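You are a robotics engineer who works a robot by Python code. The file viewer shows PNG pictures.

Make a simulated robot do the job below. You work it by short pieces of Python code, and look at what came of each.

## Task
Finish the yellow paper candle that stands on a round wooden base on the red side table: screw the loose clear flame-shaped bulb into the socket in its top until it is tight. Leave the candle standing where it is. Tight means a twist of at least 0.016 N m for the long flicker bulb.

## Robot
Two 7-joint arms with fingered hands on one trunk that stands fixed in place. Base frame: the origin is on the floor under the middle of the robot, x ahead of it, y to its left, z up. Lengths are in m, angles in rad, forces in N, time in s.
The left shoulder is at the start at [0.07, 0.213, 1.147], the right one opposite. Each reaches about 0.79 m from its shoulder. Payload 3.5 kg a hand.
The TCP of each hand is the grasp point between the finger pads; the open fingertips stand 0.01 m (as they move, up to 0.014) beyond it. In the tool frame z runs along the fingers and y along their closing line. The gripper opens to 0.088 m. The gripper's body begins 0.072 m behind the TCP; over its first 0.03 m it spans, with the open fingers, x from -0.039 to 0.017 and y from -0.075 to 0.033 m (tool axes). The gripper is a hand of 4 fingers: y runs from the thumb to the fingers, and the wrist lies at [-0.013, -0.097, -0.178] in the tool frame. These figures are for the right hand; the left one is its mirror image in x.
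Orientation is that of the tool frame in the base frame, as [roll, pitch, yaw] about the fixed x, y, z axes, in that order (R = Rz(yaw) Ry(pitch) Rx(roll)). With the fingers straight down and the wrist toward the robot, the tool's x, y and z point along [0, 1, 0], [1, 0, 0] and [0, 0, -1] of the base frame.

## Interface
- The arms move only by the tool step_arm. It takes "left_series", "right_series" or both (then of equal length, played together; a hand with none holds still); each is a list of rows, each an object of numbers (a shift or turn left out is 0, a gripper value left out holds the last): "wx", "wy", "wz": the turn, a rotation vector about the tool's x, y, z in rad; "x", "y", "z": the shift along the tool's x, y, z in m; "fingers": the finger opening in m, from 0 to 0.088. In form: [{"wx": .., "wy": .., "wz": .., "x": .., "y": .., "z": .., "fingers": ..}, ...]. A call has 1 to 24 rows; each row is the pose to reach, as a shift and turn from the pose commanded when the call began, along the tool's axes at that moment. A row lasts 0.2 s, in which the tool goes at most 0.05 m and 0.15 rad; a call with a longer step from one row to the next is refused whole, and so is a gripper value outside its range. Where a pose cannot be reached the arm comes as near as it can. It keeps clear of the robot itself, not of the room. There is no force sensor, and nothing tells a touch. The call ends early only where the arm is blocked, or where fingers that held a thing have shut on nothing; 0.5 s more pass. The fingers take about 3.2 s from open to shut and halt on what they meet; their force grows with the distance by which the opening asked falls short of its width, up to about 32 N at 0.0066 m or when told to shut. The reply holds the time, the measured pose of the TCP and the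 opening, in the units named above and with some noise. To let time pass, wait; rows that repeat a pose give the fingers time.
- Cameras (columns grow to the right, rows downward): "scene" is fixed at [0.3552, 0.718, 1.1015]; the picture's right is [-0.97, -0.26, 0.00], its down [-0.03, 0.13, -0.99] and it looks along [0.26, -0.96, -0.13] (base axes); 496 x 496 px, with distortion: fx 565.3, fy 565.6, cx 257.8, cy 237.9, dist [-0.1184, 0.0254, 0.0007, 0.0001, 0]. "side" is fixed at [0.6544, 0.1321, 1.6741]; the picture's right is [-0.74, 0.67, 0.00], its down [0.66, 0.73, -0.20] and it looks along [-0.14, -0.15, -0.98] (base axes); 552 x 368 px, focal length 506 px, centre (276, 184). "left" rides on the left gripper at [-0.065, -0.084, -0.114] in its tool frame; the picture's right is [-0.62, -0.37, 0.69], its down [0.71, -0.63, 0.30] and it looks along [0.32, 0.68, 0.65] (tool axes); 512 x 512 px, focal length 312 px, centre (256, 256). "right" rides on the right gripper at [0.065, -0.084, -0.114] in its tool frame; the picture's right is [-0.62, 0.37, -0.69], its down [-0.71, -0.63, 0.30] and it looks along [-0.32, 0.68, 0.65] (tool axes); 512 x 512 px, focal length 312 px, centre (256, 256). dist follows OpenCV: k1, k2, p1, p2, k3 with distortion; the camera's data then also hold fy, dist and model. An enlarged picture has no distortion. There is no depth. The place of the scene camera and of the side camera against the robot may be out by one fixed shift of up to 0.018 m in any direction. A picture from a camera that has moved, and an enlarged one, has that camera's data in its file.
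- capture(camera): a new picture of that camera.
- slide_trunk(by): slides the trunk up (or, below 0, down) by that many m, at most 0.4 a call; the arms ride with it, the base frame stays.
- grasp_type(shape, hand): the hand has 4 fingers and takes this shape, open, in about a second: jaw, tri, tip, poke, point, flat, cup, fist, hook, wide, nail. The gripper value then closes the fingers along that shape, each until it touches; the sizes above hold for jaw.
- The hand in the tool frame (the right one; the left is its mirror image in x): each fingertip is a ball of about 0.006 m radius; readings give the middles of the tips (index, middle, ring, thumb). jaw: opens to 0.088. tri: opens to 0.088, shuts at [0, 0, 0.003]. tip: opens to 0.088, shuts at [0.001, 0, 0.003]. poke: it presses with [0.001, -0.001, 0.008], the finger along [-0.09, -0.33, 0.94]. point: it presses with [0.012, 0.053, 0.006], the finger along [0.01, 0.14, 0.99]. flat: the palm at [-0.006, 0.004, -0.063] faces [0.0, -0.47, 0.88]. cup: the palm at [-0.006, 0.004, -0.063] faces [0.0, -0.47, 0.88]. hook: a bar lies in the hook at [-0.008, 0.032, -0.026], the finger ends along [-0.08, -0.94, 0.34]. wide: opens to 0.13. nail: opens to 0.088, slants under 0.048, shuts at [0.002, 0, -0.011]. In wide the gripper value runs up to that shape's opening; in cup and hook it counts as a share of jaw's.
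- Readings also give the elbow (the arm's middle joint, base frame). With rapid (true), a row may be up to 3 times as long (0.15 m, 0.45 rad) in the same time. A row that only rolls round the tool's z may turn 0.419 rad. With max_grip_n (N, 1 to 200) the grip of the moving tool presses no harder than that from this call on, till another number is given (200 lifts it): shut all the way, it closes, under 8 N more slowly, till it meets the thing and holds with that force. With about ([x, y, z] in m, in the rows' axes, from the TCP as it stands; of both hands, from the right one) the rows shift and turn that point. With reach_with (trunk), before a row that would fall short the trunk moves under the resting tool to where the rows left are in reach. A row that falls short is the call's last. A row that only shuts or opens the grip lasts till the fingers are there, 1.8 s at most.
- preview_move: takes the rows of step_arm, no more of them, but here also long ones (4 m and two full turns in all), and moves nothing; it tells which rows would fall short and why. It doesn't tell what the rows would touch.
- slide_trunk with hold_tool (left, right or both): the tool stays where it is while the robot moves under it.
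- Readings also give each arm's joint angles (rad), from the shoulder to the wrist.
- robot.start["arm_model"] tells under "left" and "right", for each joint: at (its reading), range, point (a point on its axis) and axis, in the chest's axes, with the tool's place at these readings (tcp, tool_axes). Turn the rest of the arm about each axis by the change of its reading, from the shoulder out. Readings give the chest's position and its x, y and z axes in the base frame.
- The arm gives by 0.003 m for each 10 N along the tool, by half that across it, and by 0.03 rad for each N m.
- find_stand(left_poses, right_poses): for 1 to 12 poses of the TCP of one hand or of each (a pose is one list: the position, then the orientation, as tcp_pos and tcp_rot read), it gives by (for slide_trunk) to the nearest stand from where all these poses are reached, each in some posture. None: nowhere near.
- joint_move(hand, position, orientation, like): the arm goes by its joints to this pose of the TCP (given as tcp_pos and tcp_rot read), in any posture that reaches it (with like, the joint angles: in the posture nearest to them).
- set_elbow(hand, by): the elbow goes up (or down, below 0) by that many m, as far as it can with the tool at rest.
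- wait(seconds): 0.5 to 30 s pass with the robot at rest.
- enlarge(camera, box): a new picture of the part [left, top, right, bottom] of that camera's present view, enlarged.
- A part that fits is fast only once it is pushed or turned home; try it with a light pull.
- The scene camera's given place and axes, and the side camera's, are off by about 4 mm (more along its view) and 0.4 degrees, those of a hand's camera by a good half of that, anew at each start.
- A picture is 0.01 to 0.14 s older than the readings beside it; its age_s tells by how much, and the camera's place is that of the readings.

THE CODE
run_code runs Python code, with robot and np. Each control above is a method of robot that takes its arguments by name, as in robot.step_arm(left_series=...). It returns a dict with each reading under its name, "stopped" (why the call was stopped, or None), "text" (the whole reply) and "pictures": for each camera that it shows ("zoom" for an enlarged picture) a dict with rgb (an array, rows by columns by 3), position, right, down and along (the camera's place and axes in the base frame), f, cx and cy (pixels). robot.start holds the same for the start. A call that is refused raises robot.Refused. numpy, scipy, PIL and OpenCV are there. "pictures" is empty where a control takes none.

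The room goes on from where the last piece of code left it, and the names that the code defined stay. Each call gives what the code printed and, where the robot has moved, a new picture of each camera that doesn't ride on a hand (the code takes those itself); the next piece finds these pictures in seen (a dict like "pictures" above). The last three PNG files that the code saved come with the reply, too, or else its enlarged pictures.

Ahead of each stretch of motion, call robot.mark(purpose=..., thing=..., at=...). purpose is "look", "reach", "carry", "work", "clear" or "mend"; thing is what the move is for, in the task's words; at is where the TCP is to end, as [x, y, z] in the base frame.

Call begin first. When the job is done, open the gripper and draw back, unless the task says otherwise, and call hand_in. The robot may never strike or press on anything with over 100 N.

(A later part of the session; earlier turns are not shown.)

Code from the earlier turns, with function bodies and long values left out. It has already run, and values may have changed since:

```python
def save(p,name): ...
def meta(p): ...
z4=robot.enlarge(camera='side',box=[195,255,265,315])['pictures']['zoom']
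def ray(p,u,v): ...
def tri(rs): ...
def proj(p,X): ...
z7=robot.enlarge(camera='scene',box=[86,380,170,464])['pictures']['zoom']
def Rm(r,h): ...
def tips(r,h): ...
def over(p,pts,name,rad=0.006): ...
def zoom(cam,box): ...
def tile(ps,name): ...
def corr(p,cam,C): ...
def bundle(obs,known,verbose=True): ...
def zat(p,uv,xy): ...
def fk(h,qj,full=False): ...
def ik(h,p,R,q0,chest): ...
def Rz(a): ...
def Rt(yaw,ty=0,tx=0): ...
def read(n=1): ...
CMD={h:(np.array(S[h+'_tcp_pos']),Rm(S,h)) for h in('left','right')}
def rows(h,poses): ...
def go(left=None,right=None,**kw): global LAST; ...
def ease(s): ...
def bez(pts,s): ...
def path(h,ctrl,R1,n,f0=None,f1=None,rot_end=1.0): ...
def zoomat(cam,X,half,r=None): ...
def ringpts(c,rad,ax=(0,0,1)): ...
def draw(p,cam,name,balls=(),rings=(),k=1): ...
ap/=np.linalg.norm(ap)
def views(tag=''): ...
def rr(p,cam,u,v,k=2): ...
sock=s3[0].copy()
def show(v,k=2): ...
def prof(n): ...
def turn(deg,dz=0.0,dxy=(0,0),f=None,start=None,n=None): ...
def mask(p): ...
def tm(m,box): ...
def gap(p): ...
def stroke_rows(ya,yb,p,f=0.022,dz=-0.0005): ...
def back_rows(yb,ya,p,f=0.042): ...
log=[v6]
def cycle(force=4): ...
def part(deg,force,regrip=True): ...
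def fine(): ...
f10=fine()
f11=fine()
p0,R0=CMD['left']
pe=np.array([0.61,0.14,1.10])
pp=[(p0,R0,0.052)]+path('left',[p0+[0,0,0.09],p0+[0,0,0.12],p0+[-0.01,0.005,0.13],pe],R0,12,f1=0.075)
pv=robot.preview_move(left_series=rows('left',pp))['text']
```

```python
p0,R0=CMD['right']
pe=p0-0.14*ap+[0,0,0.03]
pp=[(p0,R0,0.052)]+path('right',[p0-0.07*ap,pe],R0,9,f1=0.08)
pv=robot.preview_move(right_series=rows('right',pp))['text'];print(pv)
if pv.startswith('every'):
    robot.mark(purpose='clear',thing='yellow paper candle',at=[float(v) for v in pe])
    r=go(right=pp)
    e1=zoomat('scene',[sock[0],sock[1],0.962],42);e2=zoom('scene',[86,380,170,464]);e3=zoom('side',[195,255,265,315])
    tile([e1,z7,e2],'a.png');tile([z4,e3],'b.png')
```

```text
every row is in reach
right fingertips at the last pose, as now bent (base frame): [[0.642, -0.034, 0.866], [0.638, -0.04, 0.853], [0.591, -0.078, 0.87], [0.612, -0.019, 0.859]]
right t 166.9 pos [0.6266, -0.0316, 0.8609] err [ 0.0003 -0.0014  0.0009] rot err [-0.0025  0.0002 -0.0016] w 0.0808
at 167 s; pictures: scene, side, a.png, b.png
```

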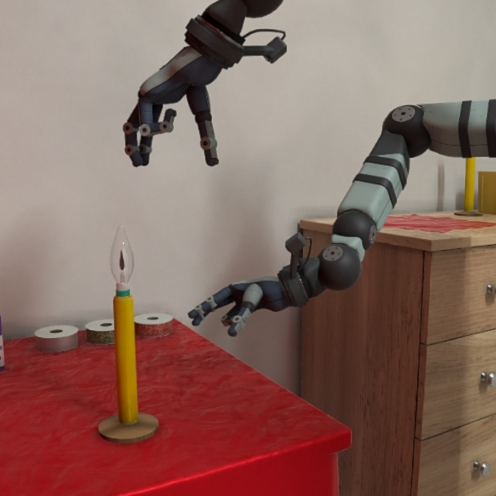

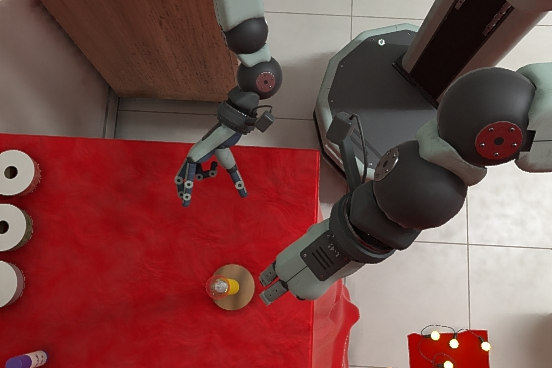

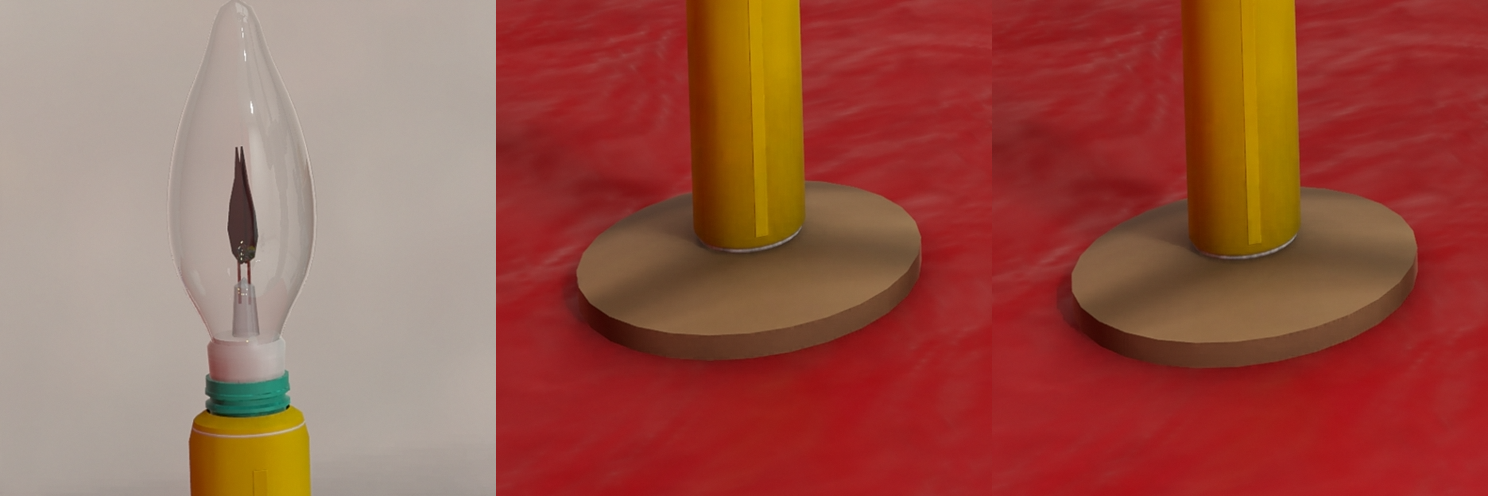

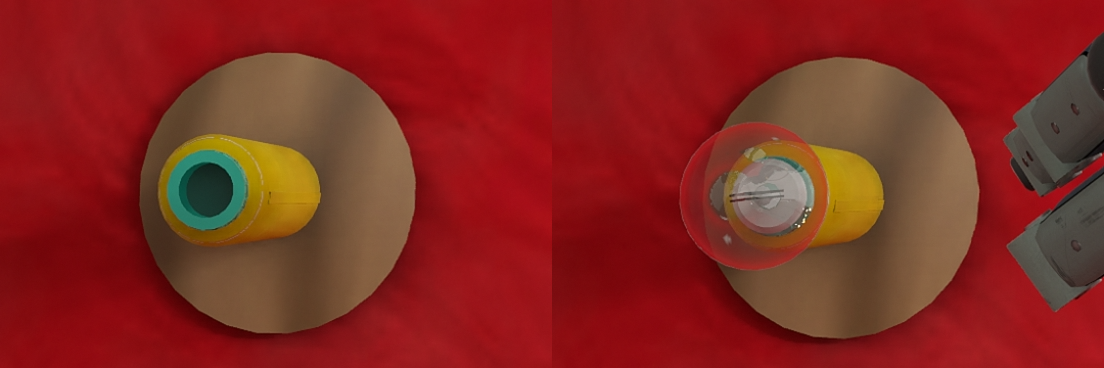

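Request:
hand_in()

```text
Handed in.
```

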